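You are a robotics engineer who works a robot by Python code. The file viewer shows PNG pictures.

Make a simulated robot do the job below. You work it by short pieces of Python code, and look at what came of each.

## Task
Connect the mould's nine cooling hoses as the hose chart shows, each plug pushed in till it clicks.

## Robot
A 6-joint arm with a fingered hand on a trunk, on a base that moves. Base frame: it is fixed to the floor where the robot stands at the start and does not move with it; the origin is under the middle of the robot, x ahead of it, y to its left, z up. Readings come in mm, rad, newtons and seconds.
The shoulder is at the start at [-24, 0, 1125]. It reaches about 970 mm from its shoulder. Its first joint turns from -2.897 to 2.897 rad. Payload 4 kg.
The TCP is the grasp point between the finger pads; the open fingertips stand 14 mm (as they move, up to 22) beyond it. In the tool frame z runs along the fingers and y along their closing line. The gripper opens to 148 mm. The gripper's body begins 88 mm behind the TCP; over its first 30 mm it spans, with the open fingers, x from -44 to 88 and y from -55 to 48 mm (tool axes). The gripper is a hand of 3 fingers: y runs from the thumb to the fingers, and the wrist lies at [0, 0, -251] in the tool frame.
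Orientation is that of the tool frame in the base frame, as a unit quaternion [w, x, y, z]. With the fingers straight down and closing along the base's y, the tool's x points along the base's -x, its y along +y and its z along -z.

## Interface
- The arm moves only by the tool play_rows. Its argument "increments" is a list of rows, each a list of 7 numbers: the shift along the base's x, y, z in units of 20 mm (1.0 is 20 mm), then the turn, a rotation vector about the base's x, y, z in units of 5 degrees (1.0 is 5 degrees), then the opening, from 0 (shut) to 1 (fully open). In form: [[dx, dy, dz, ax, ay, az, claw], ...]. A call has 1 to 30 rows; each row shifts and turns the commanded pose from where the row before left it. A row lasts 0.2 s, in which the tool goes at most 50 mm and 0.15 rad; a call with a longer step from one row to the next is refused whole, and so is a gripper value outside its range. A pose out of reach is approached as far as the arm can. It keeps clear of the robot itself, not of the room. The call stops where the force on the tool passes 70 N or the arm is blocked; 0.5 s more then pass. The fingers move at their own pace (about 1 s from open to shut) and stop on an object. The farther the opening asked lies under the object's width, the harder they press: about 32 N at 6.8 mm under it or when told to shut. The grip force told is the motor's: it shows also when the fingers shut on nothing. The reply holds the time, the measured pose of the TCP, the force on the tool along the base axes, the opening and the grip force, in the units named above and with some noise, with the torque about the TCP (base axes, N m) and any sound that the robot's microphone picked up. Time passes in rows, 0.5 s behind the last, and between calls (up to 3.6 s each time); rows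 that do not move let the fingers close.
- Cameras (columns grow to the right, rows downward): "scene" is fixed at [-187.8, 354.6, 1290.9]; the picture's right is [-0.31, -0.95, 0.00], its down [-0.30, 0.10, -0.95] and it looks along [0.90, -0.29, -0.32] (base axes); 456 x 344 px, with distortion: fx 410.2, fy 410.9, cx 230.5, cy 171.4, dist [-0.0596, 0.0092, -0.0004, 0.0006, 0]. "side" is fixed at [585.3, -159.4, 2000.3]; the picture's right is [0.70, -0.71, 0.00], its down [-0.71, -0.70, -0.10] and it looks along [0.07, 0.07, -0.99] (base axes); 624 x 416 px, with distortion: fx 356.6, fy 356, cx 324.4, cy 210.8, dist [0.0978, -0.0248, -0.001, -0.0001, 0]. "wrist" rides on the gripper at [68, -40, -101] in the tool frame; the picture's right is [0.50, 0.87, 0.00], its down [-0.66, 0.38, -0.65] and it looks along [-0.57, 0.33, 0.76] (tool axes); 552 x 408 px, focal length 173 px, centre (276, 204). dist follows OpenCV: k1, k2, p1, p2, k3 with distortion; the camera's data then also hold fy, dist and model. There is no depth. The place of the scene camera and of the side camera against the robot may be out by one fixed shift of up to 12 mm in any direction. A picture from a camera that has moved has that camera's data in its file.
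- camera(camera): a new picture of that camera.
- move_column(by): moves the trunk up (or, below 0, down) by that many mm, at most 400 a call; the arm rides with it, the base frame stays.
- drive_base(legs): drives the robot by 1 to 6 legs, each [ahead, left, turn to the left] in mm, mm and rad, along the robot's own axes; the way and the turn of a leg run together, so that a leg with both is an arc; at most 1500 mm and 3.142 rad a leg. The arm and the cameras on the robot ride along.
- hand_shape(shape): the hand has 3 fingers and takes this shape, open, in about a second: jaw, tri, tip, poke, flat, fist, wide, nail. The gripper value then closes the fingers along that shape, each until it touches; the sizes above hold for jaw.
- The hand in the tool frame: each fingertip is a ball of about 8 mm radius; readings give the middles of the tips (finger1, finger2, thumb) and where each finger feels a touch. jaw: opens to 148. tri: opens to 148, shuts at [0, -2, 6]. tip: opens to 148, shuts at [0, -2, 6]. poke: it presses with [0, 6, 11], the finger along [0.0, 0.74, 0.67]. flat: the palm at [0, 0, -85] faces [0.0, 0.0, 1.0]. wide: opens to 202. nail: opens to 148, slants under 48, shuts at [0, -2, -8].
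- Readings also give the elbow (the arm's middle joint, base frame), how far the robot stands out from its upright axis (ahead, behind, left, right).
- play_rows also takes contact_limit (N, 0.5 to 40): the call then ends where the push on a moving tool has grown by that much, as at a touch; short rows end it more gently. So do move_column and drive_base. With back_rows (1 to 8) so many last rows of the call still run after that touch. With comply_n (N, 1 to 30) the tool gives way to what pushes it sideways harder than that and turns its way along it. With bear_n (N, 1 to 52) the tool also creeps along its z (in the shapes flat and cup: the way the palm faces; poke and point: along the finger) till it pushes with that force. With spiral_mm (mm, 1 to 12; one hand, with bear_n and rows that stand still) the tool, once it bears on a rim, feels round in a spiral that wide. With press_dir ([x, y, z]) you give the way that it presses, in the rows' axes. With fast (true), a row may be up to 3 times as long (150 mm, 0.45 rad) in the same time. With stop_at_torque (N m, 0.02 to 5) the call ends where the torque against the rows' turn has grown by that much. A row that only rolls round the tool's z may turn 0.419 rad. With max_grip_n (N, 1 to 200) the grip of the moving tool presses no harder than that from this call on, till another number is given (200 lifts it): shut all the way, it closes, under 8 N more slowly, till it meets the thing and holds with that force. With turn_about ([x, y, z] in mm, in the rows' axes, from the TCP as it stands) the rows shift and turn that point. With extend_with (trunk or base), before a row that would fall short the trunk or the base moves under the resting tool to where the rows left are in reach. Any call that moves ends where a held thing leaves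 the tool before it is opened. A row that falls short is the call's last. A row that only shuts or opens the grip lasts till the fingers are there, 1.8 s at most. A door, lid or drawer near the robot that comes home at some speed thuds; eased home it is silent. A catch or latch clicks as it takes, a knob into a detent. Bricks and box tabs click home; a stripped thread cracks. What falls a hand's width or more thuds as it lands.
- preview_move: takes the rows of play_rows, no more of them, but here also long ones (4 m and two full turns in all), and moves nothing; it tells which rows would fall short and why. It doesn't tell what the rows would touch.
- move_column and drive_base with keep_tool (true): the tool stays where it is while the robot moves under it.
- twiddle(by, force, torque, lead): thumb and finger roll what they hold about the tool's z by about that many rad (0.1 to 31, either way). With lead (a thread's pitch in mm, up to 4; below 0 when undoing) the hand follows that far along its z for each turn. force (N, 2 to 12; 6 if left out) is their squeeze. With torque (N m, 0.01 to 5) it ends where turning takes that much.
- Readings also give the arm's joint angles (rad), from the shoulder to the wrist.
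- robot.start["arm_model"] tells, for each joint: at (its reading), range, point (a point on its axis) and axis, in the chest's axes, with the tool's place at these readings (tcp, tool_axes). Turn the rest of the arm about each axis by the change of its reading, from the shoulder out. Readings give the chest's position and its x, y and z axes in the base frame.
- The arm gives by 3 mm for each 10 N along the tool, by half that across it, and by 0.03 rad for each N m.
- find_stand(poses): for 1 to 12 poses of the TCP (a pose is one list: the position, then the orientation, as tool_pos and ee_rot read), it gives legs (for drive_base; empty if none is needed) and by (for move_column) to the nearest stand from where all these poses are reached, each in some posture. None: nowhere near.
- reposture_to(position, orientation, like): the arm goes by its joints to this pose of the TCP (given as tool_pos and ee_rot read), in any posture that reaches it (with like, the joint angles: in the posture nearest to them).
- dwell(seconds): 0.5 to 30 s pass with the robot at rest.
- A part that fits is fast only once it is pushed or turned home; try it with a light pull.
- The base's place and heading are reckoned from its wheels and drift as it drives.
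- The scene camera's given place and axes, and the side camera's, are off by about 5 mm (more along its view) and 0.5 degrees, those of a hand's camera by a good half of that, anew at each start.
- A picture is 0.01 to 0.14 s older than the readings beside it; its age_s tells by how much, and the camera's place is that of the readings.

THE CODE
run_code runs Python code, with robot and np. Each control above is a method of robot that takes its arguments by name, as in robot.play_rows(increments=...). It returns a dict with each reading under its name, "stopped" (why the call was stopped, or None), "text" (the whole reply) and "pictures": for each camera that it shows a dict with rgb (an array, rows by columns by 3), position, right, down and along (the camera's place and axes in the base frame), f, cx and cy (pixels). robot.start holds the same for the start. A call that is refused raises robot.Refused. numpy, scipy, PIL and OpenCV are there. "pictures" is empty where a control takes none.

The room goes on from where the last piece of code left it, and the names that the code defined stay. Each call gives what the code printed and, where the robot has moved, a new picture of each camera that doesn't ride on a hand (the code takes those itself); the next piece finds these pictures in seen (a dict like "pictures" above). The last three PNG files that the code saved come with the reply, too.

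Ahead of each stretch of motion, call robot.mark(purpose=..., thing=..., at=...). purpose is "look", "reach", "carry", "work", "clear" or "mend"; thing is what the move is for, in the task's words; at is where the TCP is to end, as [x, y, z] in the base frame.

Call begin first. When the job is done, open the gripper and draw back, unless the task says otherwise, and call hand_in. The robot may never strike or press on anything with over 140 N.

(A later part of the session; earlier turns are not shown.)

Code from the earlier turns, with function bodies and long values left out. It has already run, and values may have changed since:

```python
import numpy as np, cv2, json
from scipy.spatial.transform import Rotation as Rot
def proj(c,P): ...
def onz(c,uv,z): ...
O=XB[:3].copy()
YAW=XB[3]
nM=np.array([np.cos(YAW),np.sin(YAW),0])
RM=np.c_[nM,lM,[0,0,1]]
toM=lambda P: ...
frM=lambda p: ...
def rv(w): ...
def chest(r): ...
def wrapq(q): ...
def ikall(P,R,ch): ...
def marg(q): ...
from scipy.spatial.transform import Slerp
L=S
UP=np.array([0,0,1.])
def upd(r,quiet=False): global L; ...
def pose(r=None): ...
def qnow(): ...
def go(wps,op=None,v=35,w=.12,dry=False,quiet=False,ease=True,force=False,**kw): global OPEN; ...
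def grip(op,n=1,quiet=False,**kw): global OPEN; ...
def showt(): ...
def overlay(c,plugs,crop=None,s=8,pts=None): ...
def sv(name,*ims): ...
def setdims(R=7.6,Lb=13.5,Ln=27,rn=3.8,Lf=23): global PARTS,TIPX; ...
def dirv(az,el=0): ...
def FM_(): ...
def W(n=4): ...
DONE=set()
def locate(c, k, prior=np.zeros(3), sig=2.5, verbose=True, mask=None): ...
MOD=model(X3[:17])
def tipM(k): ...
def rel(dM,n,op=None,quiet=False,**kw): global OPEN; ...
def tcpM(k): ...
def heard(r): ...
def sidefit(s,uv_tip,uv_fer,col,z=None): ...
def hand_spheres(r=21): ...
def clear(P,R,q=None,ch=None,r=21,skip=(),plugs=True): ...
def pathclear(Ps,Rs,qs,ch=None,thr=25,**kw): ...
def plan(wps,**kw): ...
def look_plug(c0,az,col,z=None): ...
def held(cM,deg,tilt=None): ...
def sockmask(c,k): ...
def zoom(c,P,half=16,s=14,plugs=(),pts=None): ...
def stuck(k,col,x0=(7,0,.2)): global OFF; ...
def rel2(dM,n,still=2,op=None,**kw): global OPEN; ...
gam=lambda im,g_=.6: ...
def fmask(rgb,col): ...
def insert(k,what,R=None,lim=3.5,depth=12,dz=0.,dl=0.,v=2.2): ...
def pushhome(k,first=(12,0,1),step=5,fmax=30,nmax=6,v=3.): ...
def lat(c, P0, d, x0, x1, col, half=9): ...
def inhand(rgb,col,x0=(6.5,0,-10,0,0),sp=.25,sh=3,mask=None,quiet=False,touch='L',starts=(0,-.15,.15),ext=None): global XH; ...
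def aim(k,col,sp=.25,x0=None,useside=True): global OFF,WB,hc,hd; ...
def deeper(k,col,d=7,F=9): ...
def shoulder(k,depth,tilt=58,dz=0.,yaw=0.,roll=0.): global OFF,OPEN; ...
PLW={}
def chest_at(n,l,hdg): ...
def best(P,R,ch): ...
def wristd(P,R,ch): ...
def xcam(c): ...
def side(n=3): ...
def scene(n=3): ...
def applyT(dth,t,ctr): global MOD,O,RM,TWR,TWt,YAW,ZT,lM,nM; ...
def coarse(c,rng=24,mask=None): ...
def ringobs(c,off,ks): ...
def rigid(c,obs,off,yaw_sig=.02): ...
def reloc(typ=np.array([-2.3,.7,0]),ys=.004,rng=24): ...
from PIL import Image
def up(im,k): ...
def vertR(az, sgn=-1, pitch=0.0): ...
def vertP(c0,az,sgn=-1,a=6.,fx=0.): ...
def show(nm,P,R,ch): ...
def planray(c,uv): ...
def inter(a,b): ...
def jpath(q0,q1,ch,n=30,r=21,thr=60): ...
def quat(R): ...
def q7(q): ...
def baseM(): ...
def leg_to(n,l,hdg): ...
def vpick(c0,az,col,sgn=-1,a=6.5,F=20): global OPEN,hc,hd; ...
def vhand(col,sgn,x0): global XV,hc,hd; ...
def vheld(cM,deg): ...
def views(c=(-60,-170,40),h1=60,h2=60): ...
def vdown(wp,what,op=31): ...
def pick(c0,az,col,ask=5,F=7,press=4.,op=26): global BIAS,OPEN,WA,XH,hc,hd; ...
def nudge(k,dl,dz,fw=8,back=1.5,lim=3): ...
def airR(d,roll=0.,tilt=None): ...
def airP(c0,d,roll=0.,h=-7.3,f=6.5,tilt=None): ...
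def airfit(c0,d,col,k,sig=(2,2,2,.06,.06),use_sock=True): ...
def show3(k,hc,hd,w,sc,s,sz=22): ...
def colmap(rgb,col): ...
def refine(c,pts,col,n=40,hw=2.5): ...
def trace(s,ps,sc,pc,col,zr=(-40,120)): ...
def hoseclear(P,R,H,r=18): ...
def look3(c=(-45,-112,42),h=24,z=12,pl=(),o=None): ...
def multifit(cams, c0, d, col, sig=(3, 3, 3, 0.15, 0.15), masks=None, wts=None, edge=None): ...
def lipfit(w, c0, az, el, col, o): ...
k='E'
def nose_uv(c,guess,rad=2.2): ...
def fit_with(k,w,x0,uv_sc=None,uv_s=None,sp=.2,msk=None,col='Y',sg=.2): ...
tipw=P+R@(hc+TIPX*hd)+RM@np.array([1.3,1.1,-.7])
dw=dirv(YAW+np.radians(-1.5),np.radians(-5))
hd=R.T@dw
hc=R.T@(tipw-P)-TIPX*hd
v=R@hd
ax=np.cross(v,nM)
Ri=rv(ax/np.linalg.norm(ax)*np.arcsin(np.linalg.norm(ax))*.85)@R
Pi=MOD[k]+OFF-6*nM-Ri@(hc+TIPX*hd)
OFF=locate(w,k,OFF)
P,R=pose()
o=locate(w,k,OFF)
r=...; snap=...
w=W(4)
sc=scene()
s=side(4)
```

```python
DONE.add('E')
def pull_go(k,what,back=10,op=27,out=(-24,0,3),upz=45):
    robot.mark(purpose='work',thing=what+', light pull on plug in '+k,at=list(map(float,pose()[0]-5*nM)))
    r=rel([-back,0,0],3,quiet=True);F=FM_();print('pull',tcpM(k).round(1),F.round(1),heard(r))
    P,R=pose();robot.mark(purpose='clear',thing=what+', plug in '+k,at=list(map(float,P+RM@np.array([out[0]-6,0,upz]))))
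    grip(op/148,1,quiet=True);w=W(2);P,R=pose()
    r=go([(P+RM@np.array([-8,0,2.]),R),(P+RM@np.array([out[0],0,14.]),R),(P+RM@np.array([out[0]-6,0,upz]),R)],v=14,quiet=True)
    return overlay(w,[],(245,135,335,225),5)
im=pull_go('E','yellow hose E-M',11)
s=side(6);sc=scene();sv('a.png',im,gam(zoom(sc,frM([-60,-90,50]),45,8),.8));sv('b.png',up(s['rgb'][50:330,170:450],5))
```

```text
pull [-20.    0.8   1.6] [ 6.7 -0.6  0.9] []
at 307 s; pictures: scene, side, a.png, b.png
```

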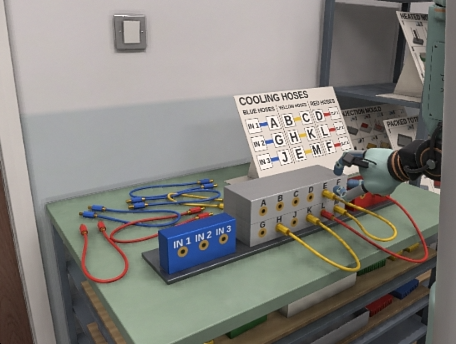

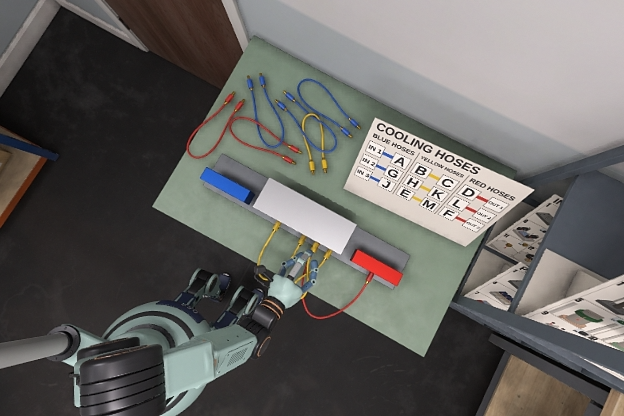

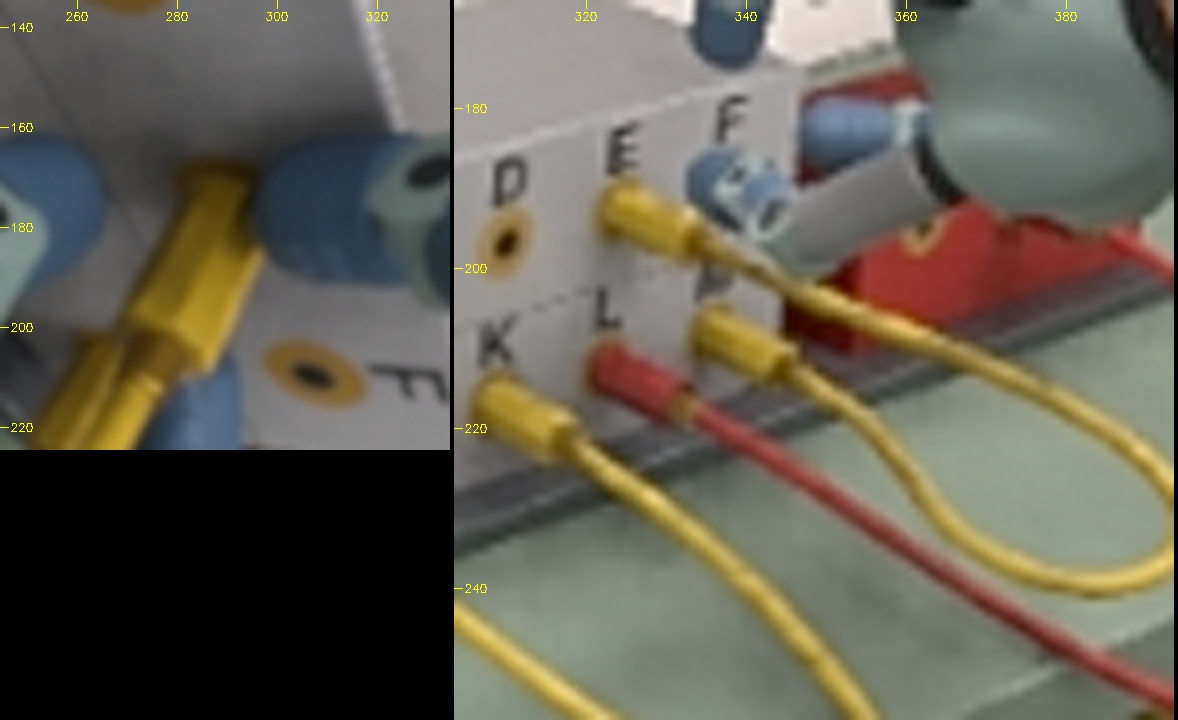

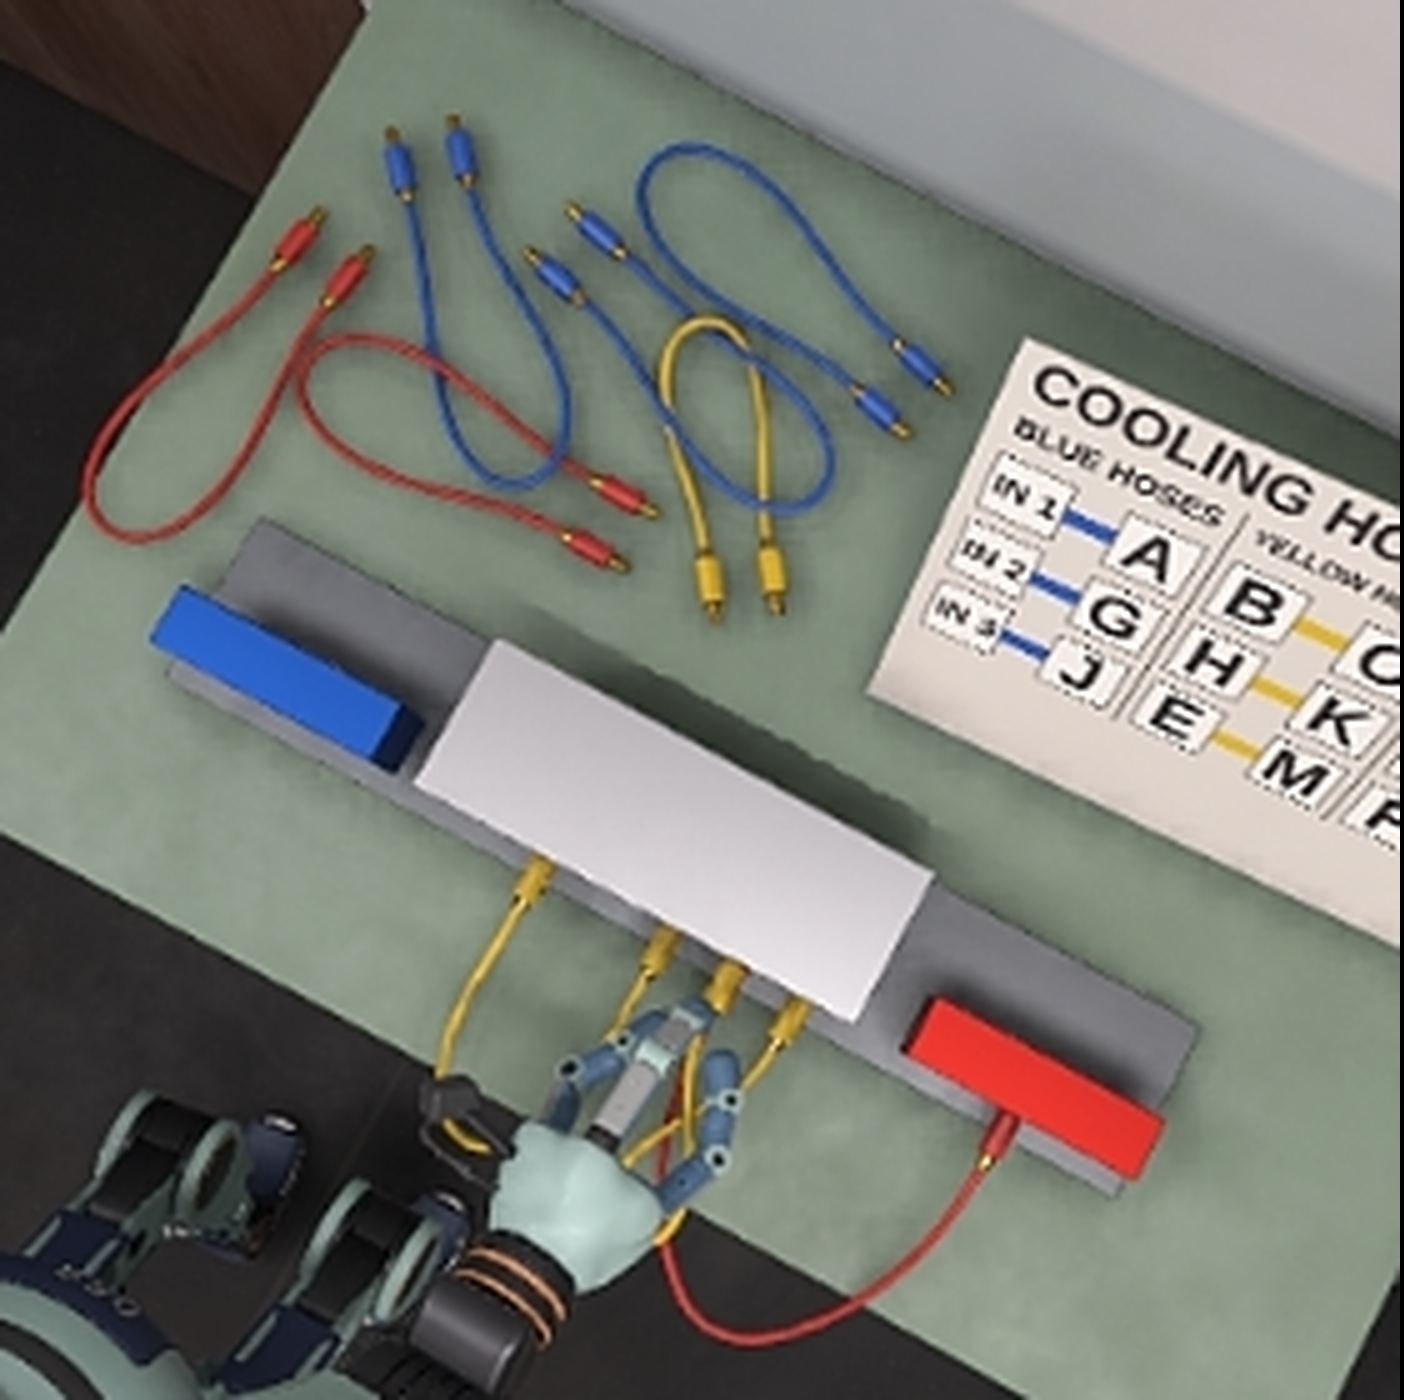

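```python
print({k_:(toM(v[0]).round(0)[:2].tolist(),round(np.degrees(wrapq(v[1]-YAW)))) for k_,v in PLW.items()})
for z in(300,500,700,860):print(z,[toM(onz(s,uv,z))[:2].round(0).tolist() for uv in[(231,279),(263,292)]])
print(baseM(),toM(chest(L)[0]))
def lean(az,deg,sgn=-1,roll=0): return rv(dirv(az)*np.radians(roll))@vertR(az,sgn,np.radians(deg))
print(lean(YAW,20)[:,2]@RM)
def test(st,poses,dz=0):
    ch=chest_at(*st);ch=(ch[0]+dz*UP,ch[1]);out=[]
    for P,R in poses:
        qs=[q for q in ikall(P,R,ch) if q[4]>0];out.append((round(wristd(P,R,ch)),round(float(marg(qs[0])),2) if qs else None))
    print(st,dz,out)
a=PLW['Ra2'][1]
poses=[vertP(*PLW['Ra2']),(frM([250,372,120]),lean(a,0)),(frM([200,372,260]),lean(a,8)),(frM([150,365,400]),lean(a,15)),(frM([110,320,570]),lean(a,20)),(frM([90,80,570]),lean(YAW,20)),(frM([80,-205,570]),lean(YAW,20)),(frM([80,-205,450]),lean(YAW,20)),(frM([-62,-205,14]),lean(YAW,0)),vertP(*PLW['Rb1']),(frM([-62,-305,14]),lean(YAW,0))]
for st in[(-345,110,4),(-360,100,4),(-370,130,4),(-350,70,4)]:
    for dz in(0,40):test(st,poses,dz)
```

```text
{'Ra1': ([272.0, 410.0], -7), 'Ra2': ([266.0, 371.0], -8), 'Ba1': ([348.0, 375.0], 42), 'Ba2': ([375.0, 345.0], 43), 'Bb1': ([334.0, 250.0], 77), 'Bb2': ([373.0, 242.0], 74), 'Bc1': ([358.0, 26.0], -103), 'Bc2': ([398.0, 16.0], -105), 'Rb1': ([189.0, 146.0], -89), 'Rb2': ([229.0, 145.0], -91), 'Ya1': ([207.0, 68.0], -142), 'Ya2': ([231.0, 35.0], -142), 'Yc1': ([78.0, -385.0], -4), 'Yc2': ([76.0, -425.0], -4), 'cur': ([-50.0, -126.0], 2)}
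300 [[-341.0, 218.0], [-322.0, 58.0]]
500 [[-302.0, 181.0], [-285.0, 39.0]]
700 [[-262.0, 144.0], [-247.0, 21.0]]
860 [[-230.0, 114.0], [-218.0, 7.0]]
[-450.11  197.75    4.51] [-505.82  193.77  268.13]
[ 0.34  0.   -0.94]
(-345, 110, 4) 0 [(688, 0.81), (679, 0.76), (644, 0.77), (646, 0.61), (704, 0.2), (657, 0.38), (723, 0.03), (638, 0.58), (439, 0.44), (563, 1.0), (516, 0.35)]
(-345, 110, 4) 40 [(690, 0.8), (674, 0.84), (630, 0.87), (623, 0.73), (674, 0.37), (624, 0.52), (693, 0.3), (613, 0.59), (441, 0.41), (565, 1.0), (517, 0.33)]
(-360, 100, 4) 0 [(706, 0.62), (697, 0.68), (660, 0.72), (661, 0.58), (715, 0.13), (665, 0.37), (726, None), (642, 0.58), (443, 0.49), (579, 1.07), (517, 0.39)]
(-360, 100, 4) 40 [(707, 0.61), (692, 0.76), (647, 0.82), (639, 0.7), (686, 0.34), (633, 0.51), (697, 0.29), (616, 0.64), (445, 0.46), (580, 1.07), (518, 0.37)]
(-370, 130, 4) 0 [(704, 0.64), (695, 0.69), (657, 0.74), (656, 0.6), (712, 0.17), (672, 0.35), (745, None), (663, 0.54), (471, 0.48), (587, 1.11), (547, 0.38)]
(-370, 130, 4) 40 [(705, 0.63), (690, 0.77), (643, 0.84), (634, 0.72), (682, 0.37), (641, 0.5), (716, 0.19), (638, 0.62), (473, 0.45), (589, 1.11), (548, 0.37)]
(-350, 70, 4) 0 [(709, 0.58), (700, 0.66), (665, 0.7), (667, 0.55), (720, 0.08), (659, 0.38), (709, 0.17), (622, 0.62), (415, 0.43), (572, 1.03), (487, 0.39)]
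(-350, 70, 4) 40 [(711, 0.56), (695, 0.75), (652, 0.81), (645, 0.67), (691, 0.31), (627, 0.52), (679, 0.35), (596, 0.66), (417, 0.44), (574, 1.04), (489, 0.37)]
at 307 s; pictures: none, as the robot has not moved
```

```python
s=side(6);sc=scene()
for z in(440,600,860):print(z,[toM(onz(s,uv,z))[:2].round(0).tolist() for uv in[(165,302),(190,310),(205,328),(212,350)]])
c,v=planray(sc,(432,240));b=baseM()[:2];print('scene cam',c,'column edge distance from axis',abs(v[0]*(b-c)[1]-v[1]*(b-c)[0]))
c,v=planray(sc,(428,335));print('low',abs(v[0]*(b-c)[1]-v[1]*(b-c)[0]))
u=proj(s,[PLW['Ra2'][0]+dirv(PLW['Ra2'][1])*27,PLW['Ra2'][0]-dirv(PLW['Ra2'][1])*18]);cA,aA=sidefit(s,u[0],u[1],'R')
Image.fromarray(up(s['rgb'][250:416,60:330],5)).save('a.png')
```

```text
440 [[-524.0, 384.0], [-504.0, 276.0], [-537.0, 184.0], [-598.0, 112.0]]
600 [[-470.0, 335.0], [-452.0, 238.0], [-482.0, 155.0], [-537.0, 91.0]]
860 [[-384.0, 255.0], [-369.0, 176.0], [-393.0, 108.0], [-438.0, 56.0]]
scene cam [-602.76  609.82] column edge distance from axis 45.55498727573246
low 30.563843847549293
side fit M [266.48 370.48   7.6 ] dir -7.3 err 0.07
at 307 s; pictures: a.png
```

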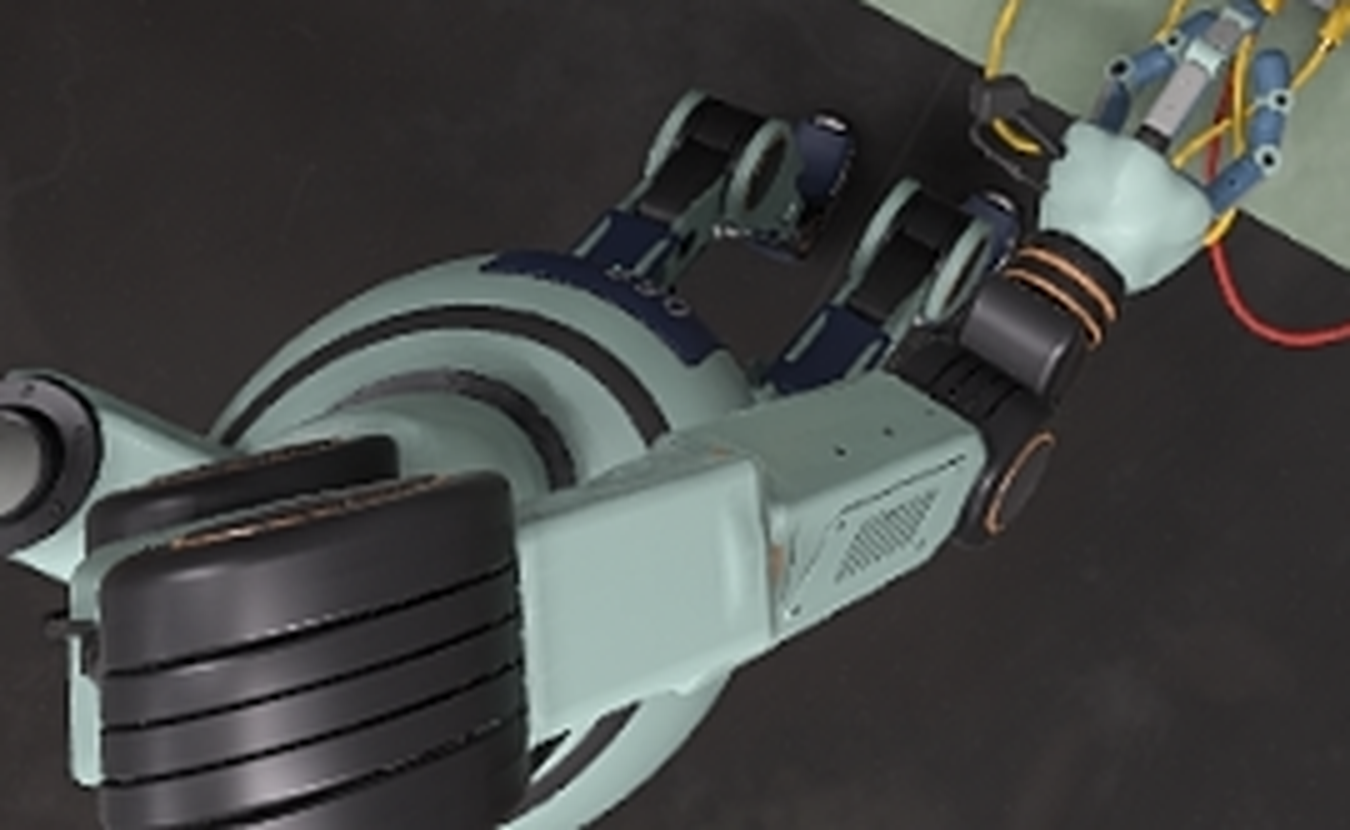

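```python
Pg,Rg=vertP(cA,aA,-1)
robot.mark(purpose='reach',thing='red hose D-OUT1, plug',at=list(map(float,Pg)))
r=upd(robot.move_column(by=40),True);print(r['stopped'],toM(pose()[0]),toM(chest(L)[0]),chest(L)[1].round(3),L['trunk travel left (down, up)'])
def before_drive(P,R,st):
    # the pose which the drive to stand st will carry onto (P,R)
    x,y,h=L['robot x, y, heading'];b1=frM([st[0],st[1],0]);b1[2]=0;Rz=rv([0,0,h-(YAW+np.radians(st[2]))]);return np.array([x,y,0])+Rz@(P-b1),Rz@R
SP=(-350,88,14)
P1,R1=before_drive(Pg+85*UP-12*nM,Rg,SP);print(toM(P1))
P,R=pose();sl=Slerp([0,1],Rot.from_matrix([R,R1]))
wp=[(frM([15,10,205]),sl(.35).as_matrix()),(frM([110,220,190]),sl(.75).as_matrix()),(P1,R1)];b=plan(wp,v=40,w=.14,r=25,thr=50)
```

```text
None [-58.8  -67.78 168.53] [-490.2   194.78  308.33] [[ 0.93 -0.35  0.07]
 [ 0.35  0.94  0.03]
 [-0.07  0.    1.  ]] [-315.0, 2.0]
[194.17 382.45  98.6 ]
rows 20 ikerr 0.0002 margin 0.08 maxstep 0.17 minJ6 0.62 qend [-0.2   1.01  0.9  -0.02  1.17 -0.99]
clear {}
at 308 s; pictures: scene, side
```

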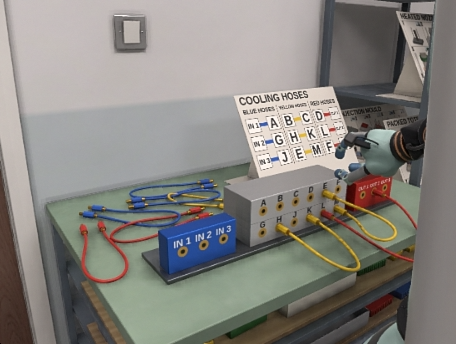

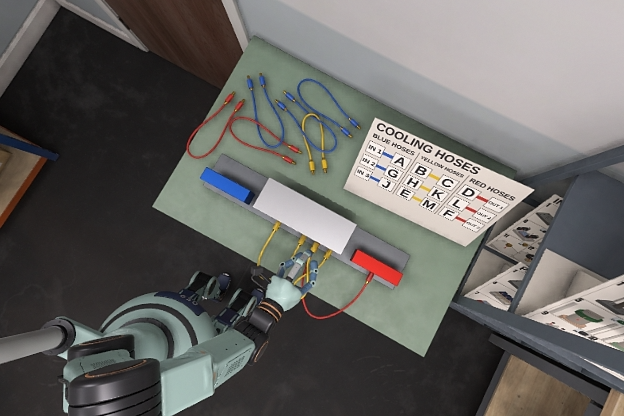

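```python
def set_chest_model():
    global CHREL
    x,y,h=L['robot x, y, heading'];Rz=rv([0,0,-h]);c=chest(L);CHREL=(Rz@(c[0]-[x,y,0]),Rz@c[1])
def chest_at(n,l,hdg):
    b=frM([n,l,0]);b[2]=0;Rz=rv([0,0,YAW+np.radians(hdg)]);return b+Rz@CHREL[0],Rz@CHREL[1]
set_chest_model();SP=(-358,90,14);test(SP,poses)
P1,R1=before_drive(Pg+85*UP-12*nM,Rg,SP);sl=Slerp([0,1],Rot.from_matrix([R,R1]))
wp=[(frM([35,-10,215]),sl(.35).as_matrix()),(frM([125,210,190]),sl(.75).as_matrix()),(P1,R1)];b=plan(wp,v=40,w=.14,r=25,thr=50)
r=go(wp,op=35/148,v=40,w=.14,quiet=True);print(r['stopped'],qnow())
if not r['stopped']:
    r=upd(robot.drive_base(legs=[leg_to(*SP)]),True);print(r['stopped'],baseM(),toM(pose()[0]))
    r=go([(Pg+45*UP,Rg)],v=20,quiet=True)
    c2,a2,im,w=look_plug(cA,aA,'R');sv('a.png',im,up(w['rgb'],2))
```

```text
(-358, 90, 14) 0 [(699, 0.7), (683, 0.8), (639, 0.85), (633, 0.71), (681, 0.36), (623, 0.52), (683, 0.35), (601, 0.66), (425, 0.47), (567, 1.01), (499, 0.42)]
rows 20 ikerr 0.0001 margin 0.08 maxstep 0.16 minJ6 0.66 qend [-0.19  1.03  0.84 -0.01  1.19 -1.  ]
clear {}
None [-0.19  1.03  0.84 -0.02  1.2  -1.01]
stopped in leg 1: the robot was blocked (the scanner: something stands in the base's way); the commanded pose is now the measured one [-384.43  123.6    11.85] [247.17 387.39  99.53]
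wrist fit M [259.21 370.59   7.6 ] dir -7.3 moved [-7.3  0.1  0. ] err 0.037 dP [ 0.06 -1.39  1.2 ]
at 320 s; pictures: scene, side, a.png
```

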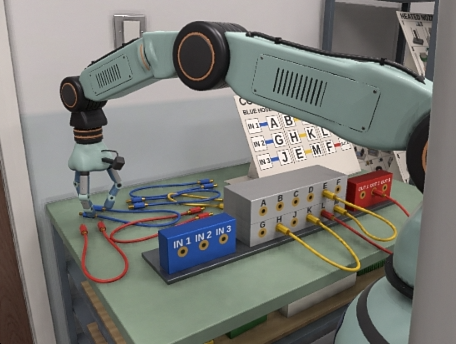

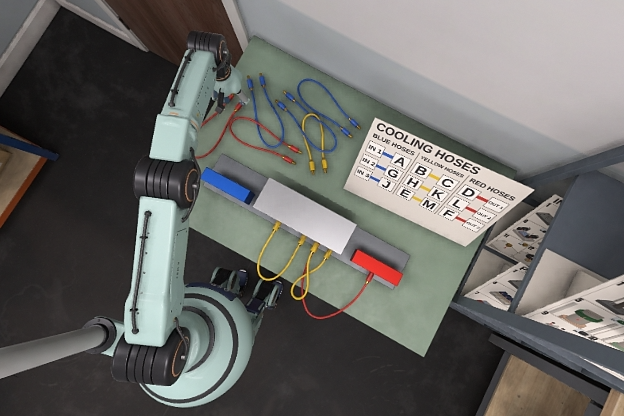

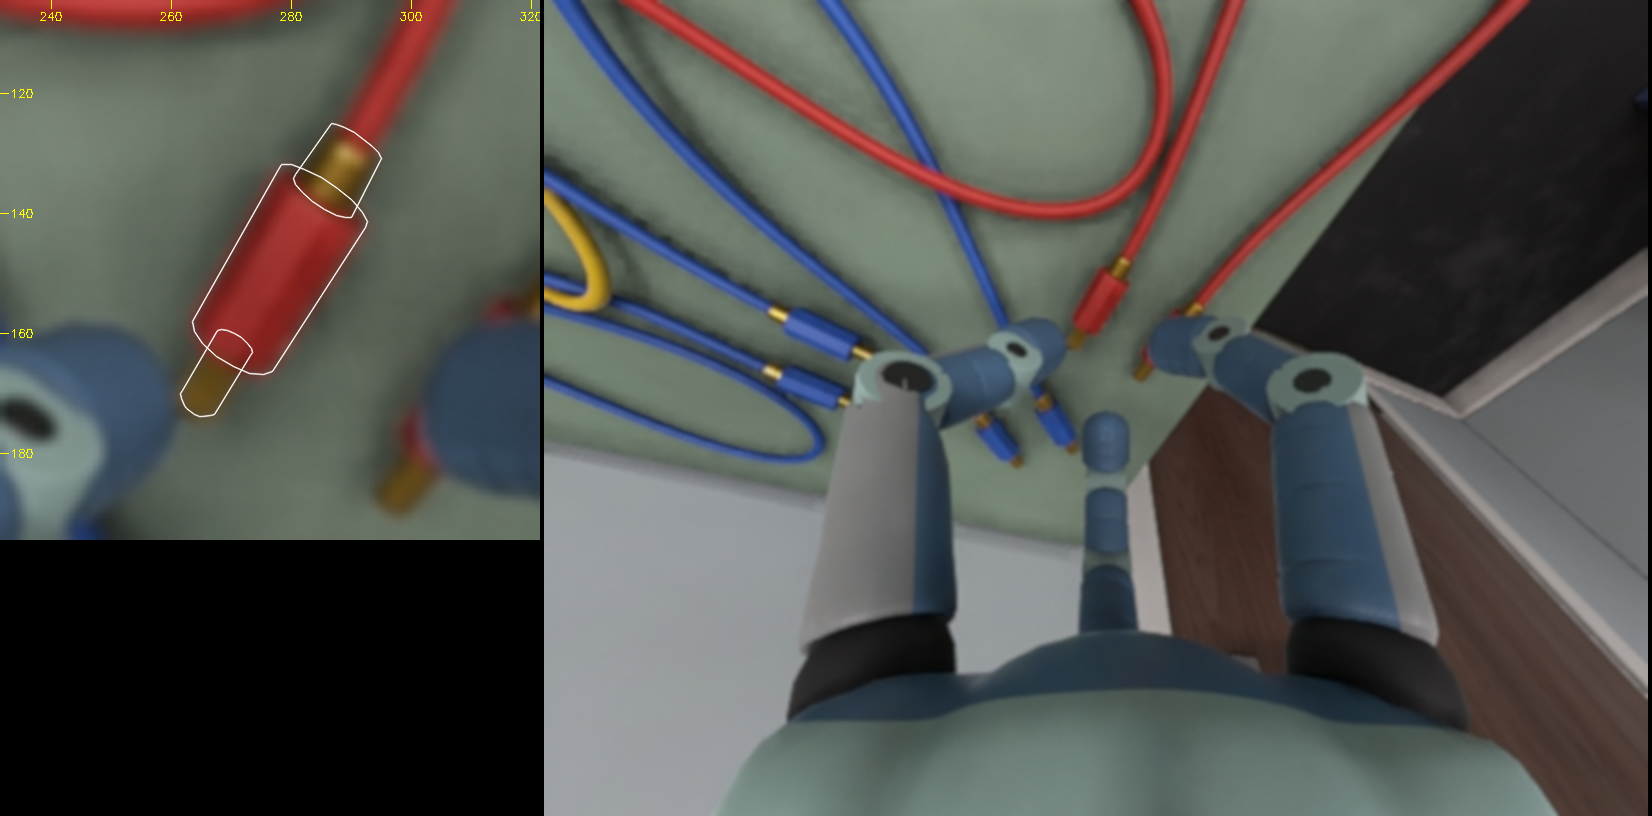

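```python
applyT(0,RM@np.array([-5.5,0,0]),O);print(baseM());show('pick',*vertP(c2,a2),chest(L))
im,w=vpick(c2,a2,'R');sv('a.png',im,up(w['rgb'],2))
```

```text
[-378.93  123.6    11.85]
pick d 695 [([-0.17, 1.19, 0.78, -0.01, 1.1, -1.06], np.float64(0.75)), ([-0.17, 1.19, 0.78, 3.13, -1.1, 2.08], np.float64(-0.27))]
STOPPED stopped in row 4: the force on the tool changed by as much as was asked; the commanded pose now lies on the row's line, as far along as the tool got
down [-1.   0.2  0.6] [ 0.3 -0.3  0.5] [[22.2, 13.7, 5.4], [-22.1, 13.6, 6.2], [0.0, -26.3, 5.5]] [[22.2, 11.2, 15.0], None, None]
grip 14.0 19.9 [-0.1 -0.1  0.7] [[8.8, 9.4, 2.9], [-5.9, 6.4, 0.6], [-0.1, -17.7, 6.0]] [[5.5, 6.5, 4.5], [-4.8, 1.8, 2.9], [-0.6, -11.6, 5.7]]
in hand [-6.16 -5.38  7.38] [-16.73   2.03] e 0.031
at 324 s; pictures: scene, side, a.png
```

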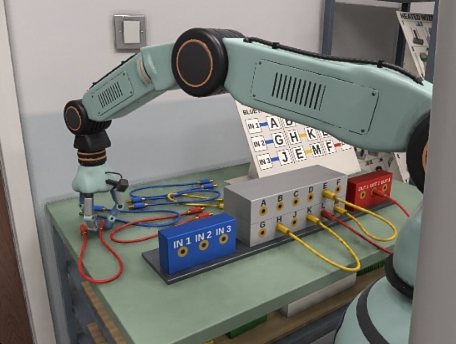

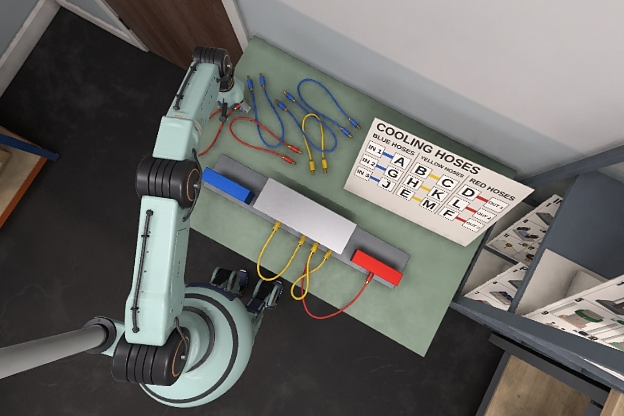

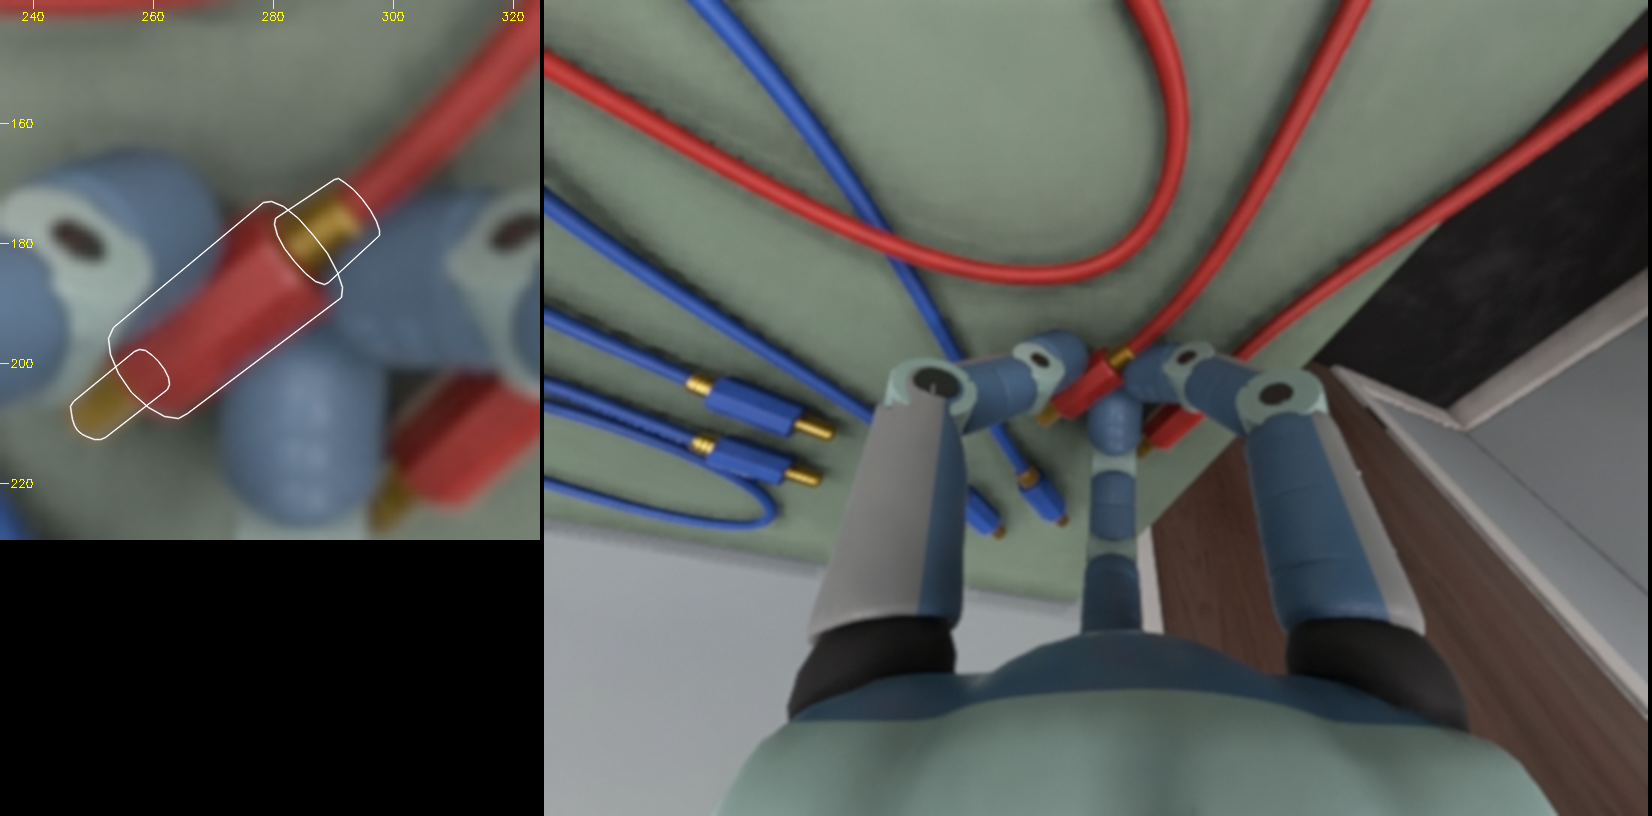

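```python
def vheld(cM,deg,ln=0,roll=0,sgn=-1):
    R0_=vertR(0,sgn);v=R0_@hd;az=YAW+np.radians(deg)
    R=rv(dirv(az)*np.radians(roll))@rv(np.cross(dirv(az),UP)*np.radians(ln))@vertR(az-np.arctan2(v[1],v[0]),sgn);return frM(cM)-R@hc,R
P,R=pose();print(toM(P+R@hc),np.degrees(np.arctan2(*(((R@hd)@RM)[1::-1]))))
robot.mark(purpose='carry',thing='red hose D-OUT1',at=list(map(float,frM([-62,-205,14]))))
wp=[vheld([262,362,70],-15),vheld([245,325,190],-5,4),vheld([225,290,320],0,10)];plan(wp,v=22)
r=go(wp,v=22,quiet=True);print(r['stopped'],r['gripper_force'],r['grip_width'],FM_(),L['fingertips'],L.get('touch'))
sc=scene();s=side(2);im,w=vhand('R',-1,XV)
sv('a.png',im,up(w['rgb'],2));sv('b.png',up(sc['rgb'][20:300,0:280],3),up(s['rgb'][40:260,150:350],4))
```

```text
[270.1  371.09   6.55] -23.77698851812872
rows 17 ikerr 0.0002 margin 0.75 maxstep 0.05 minJ6 1.11 qend [-0.1   0.49  1.2  -0.06  1.21 -1.54]
clear {'table': (3.9, 'sph11', 'row0')}
None 14.2 19.8 [-0.24  0.59 -0.3 ] [[8.9, 10.0, 4.5], [-6.0, 7.8, 1.8], [-0.1, -17.7, 6.0]] [[6.1, 5.4, 3.9], [-5.2, 2.8, 3.4], [-1.4, -12.8, 6.0]]
in hand [-5.03 -5.98  5.54] [-16.36  -0.05] e 0.040
at 328 s; pictures: scene, side, a.png, b.png
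```

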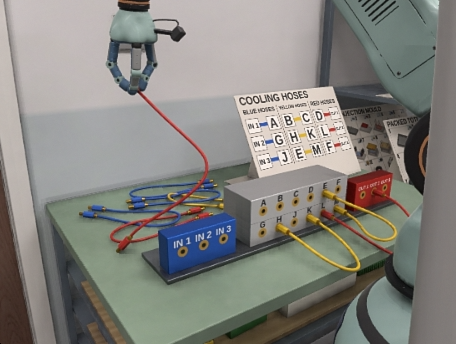

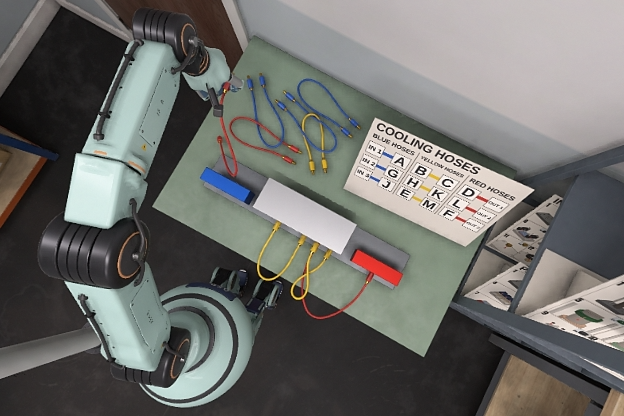

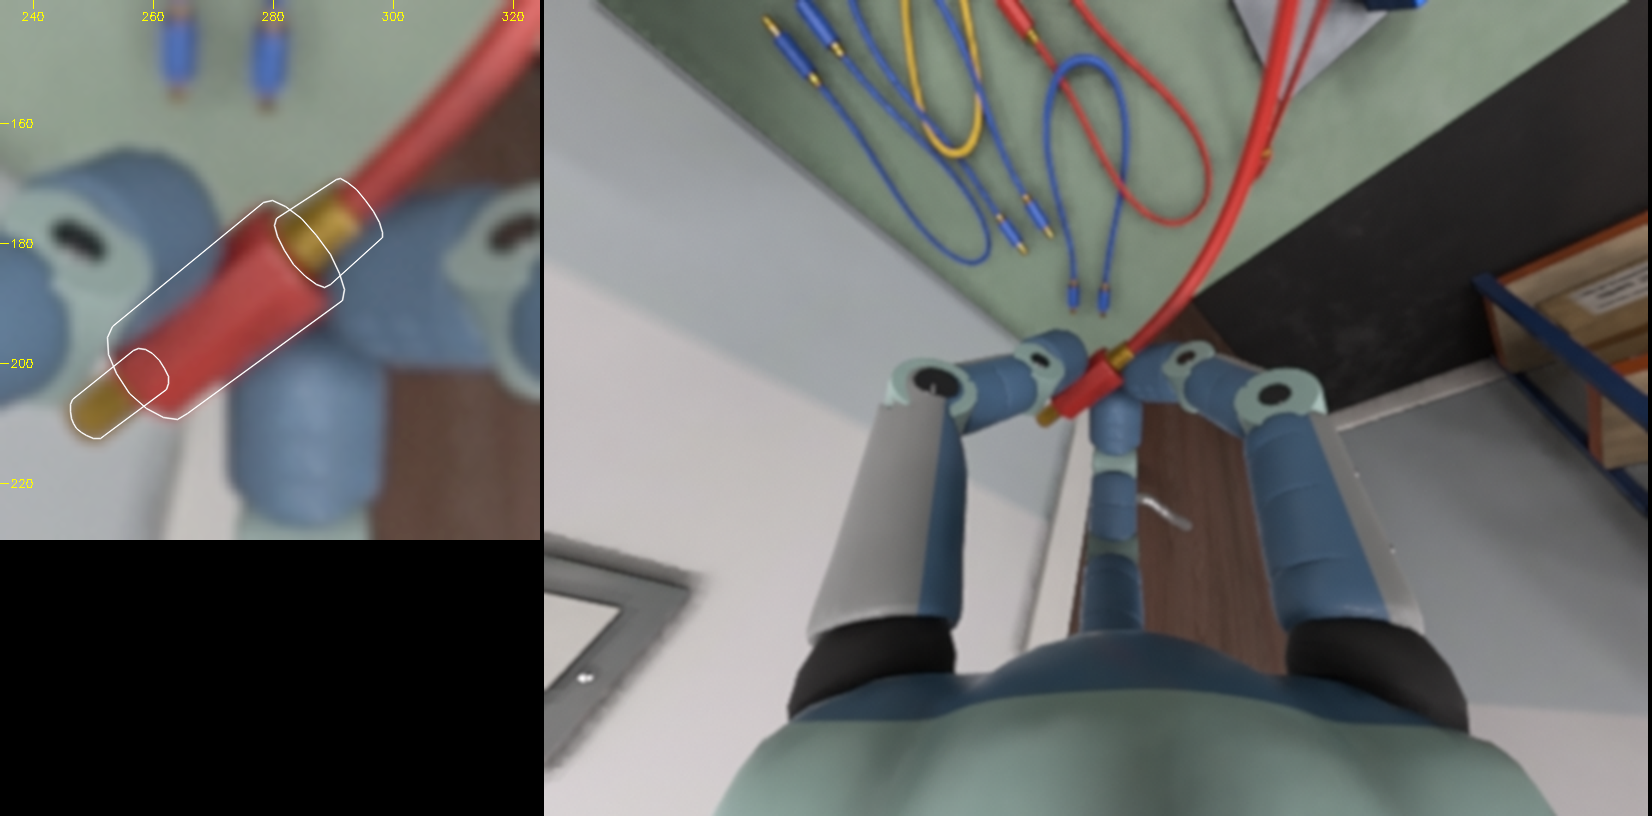

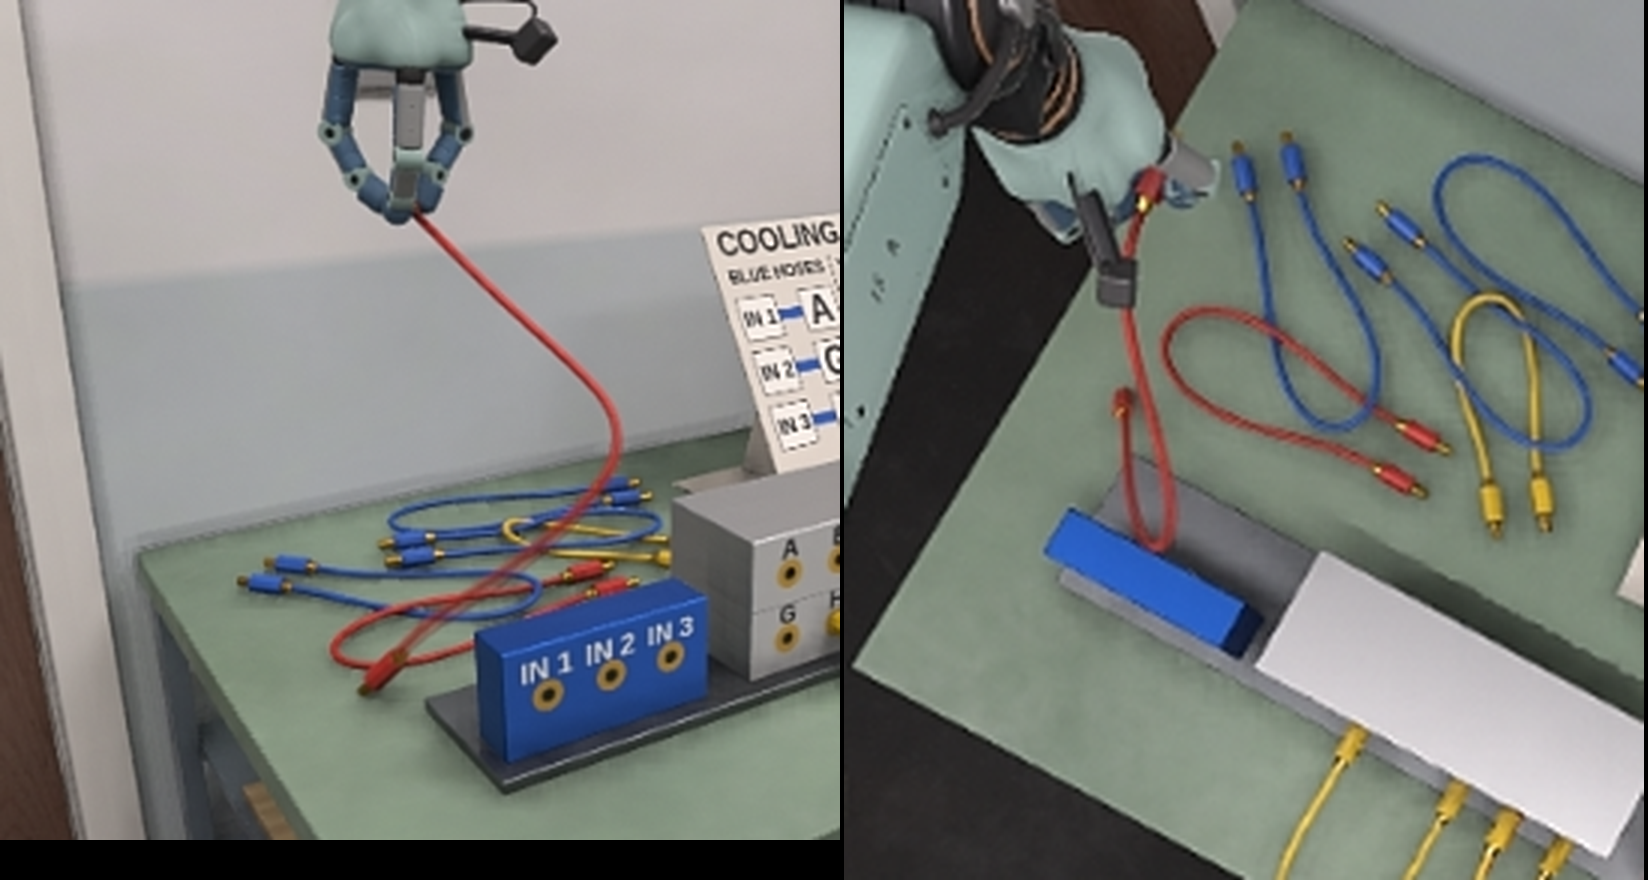

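```python
wp=[vheld([215,290,440],0,16),vheld([180,250,540],0,22),vheld([150,180,572],0,22)];plan(wp,v=20)
r=go(wp,v=20,quiet=True);print(r['stopped'],r['gripper_force'],r['grip_width'],FM_(),L['fingertips'],L.get('touch'))
```

```text
rows 18 ikerr 0.0000 margin 0.50 maxstep 0.04 minJ6 1.21 qend [ 0.07  0.14  1.05 -0.05  1.5  -1.72]
clear {}
None 13.7 19.4 [-0.04  0.22 -0.7 ] [[8.9, 10.0, 4.5], [-6.0, 7.8, 1.8], [-0.1, -17.7, 6.0]] [[5.5, 4.4, 4.3], [-4.6, 3.2, 3.3], [-0.7, -12.5, 6.4]]
at 333 s; pictures: scene, side
```

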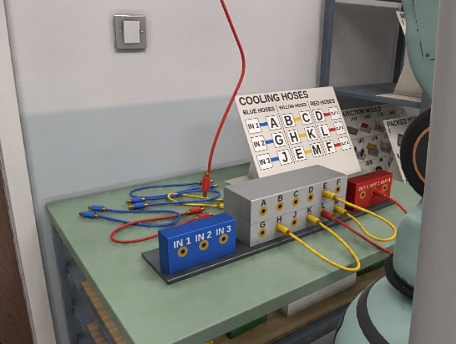

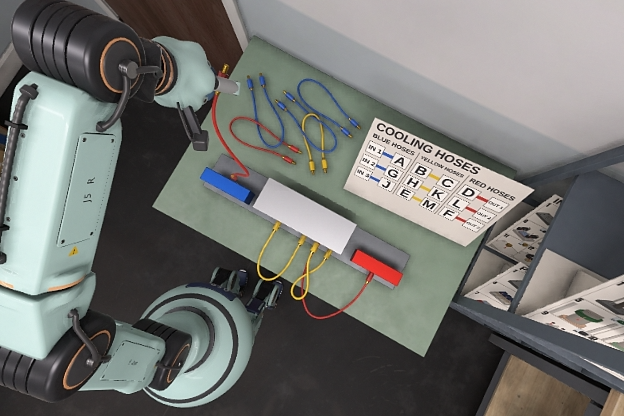

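```python
sc=scene();s=side(2);im,w=vhand('R',-1,XV)
P,R=pose();g=P+R@hc+RM@np.array([-80,50,-440]);print(toM(P+R@hc))
sv('a.png',im,up(w['rgb'],2));sv('b.png',zoom(sc,g,45,9),zoom(s,g,45,9))
```

```text
in hand [-7.61 -4.99  8.63] [-17.67   2.98] e 0.045
[154.99 183.48 569.57]
at 335 s; pictures: a.png, b.png
```

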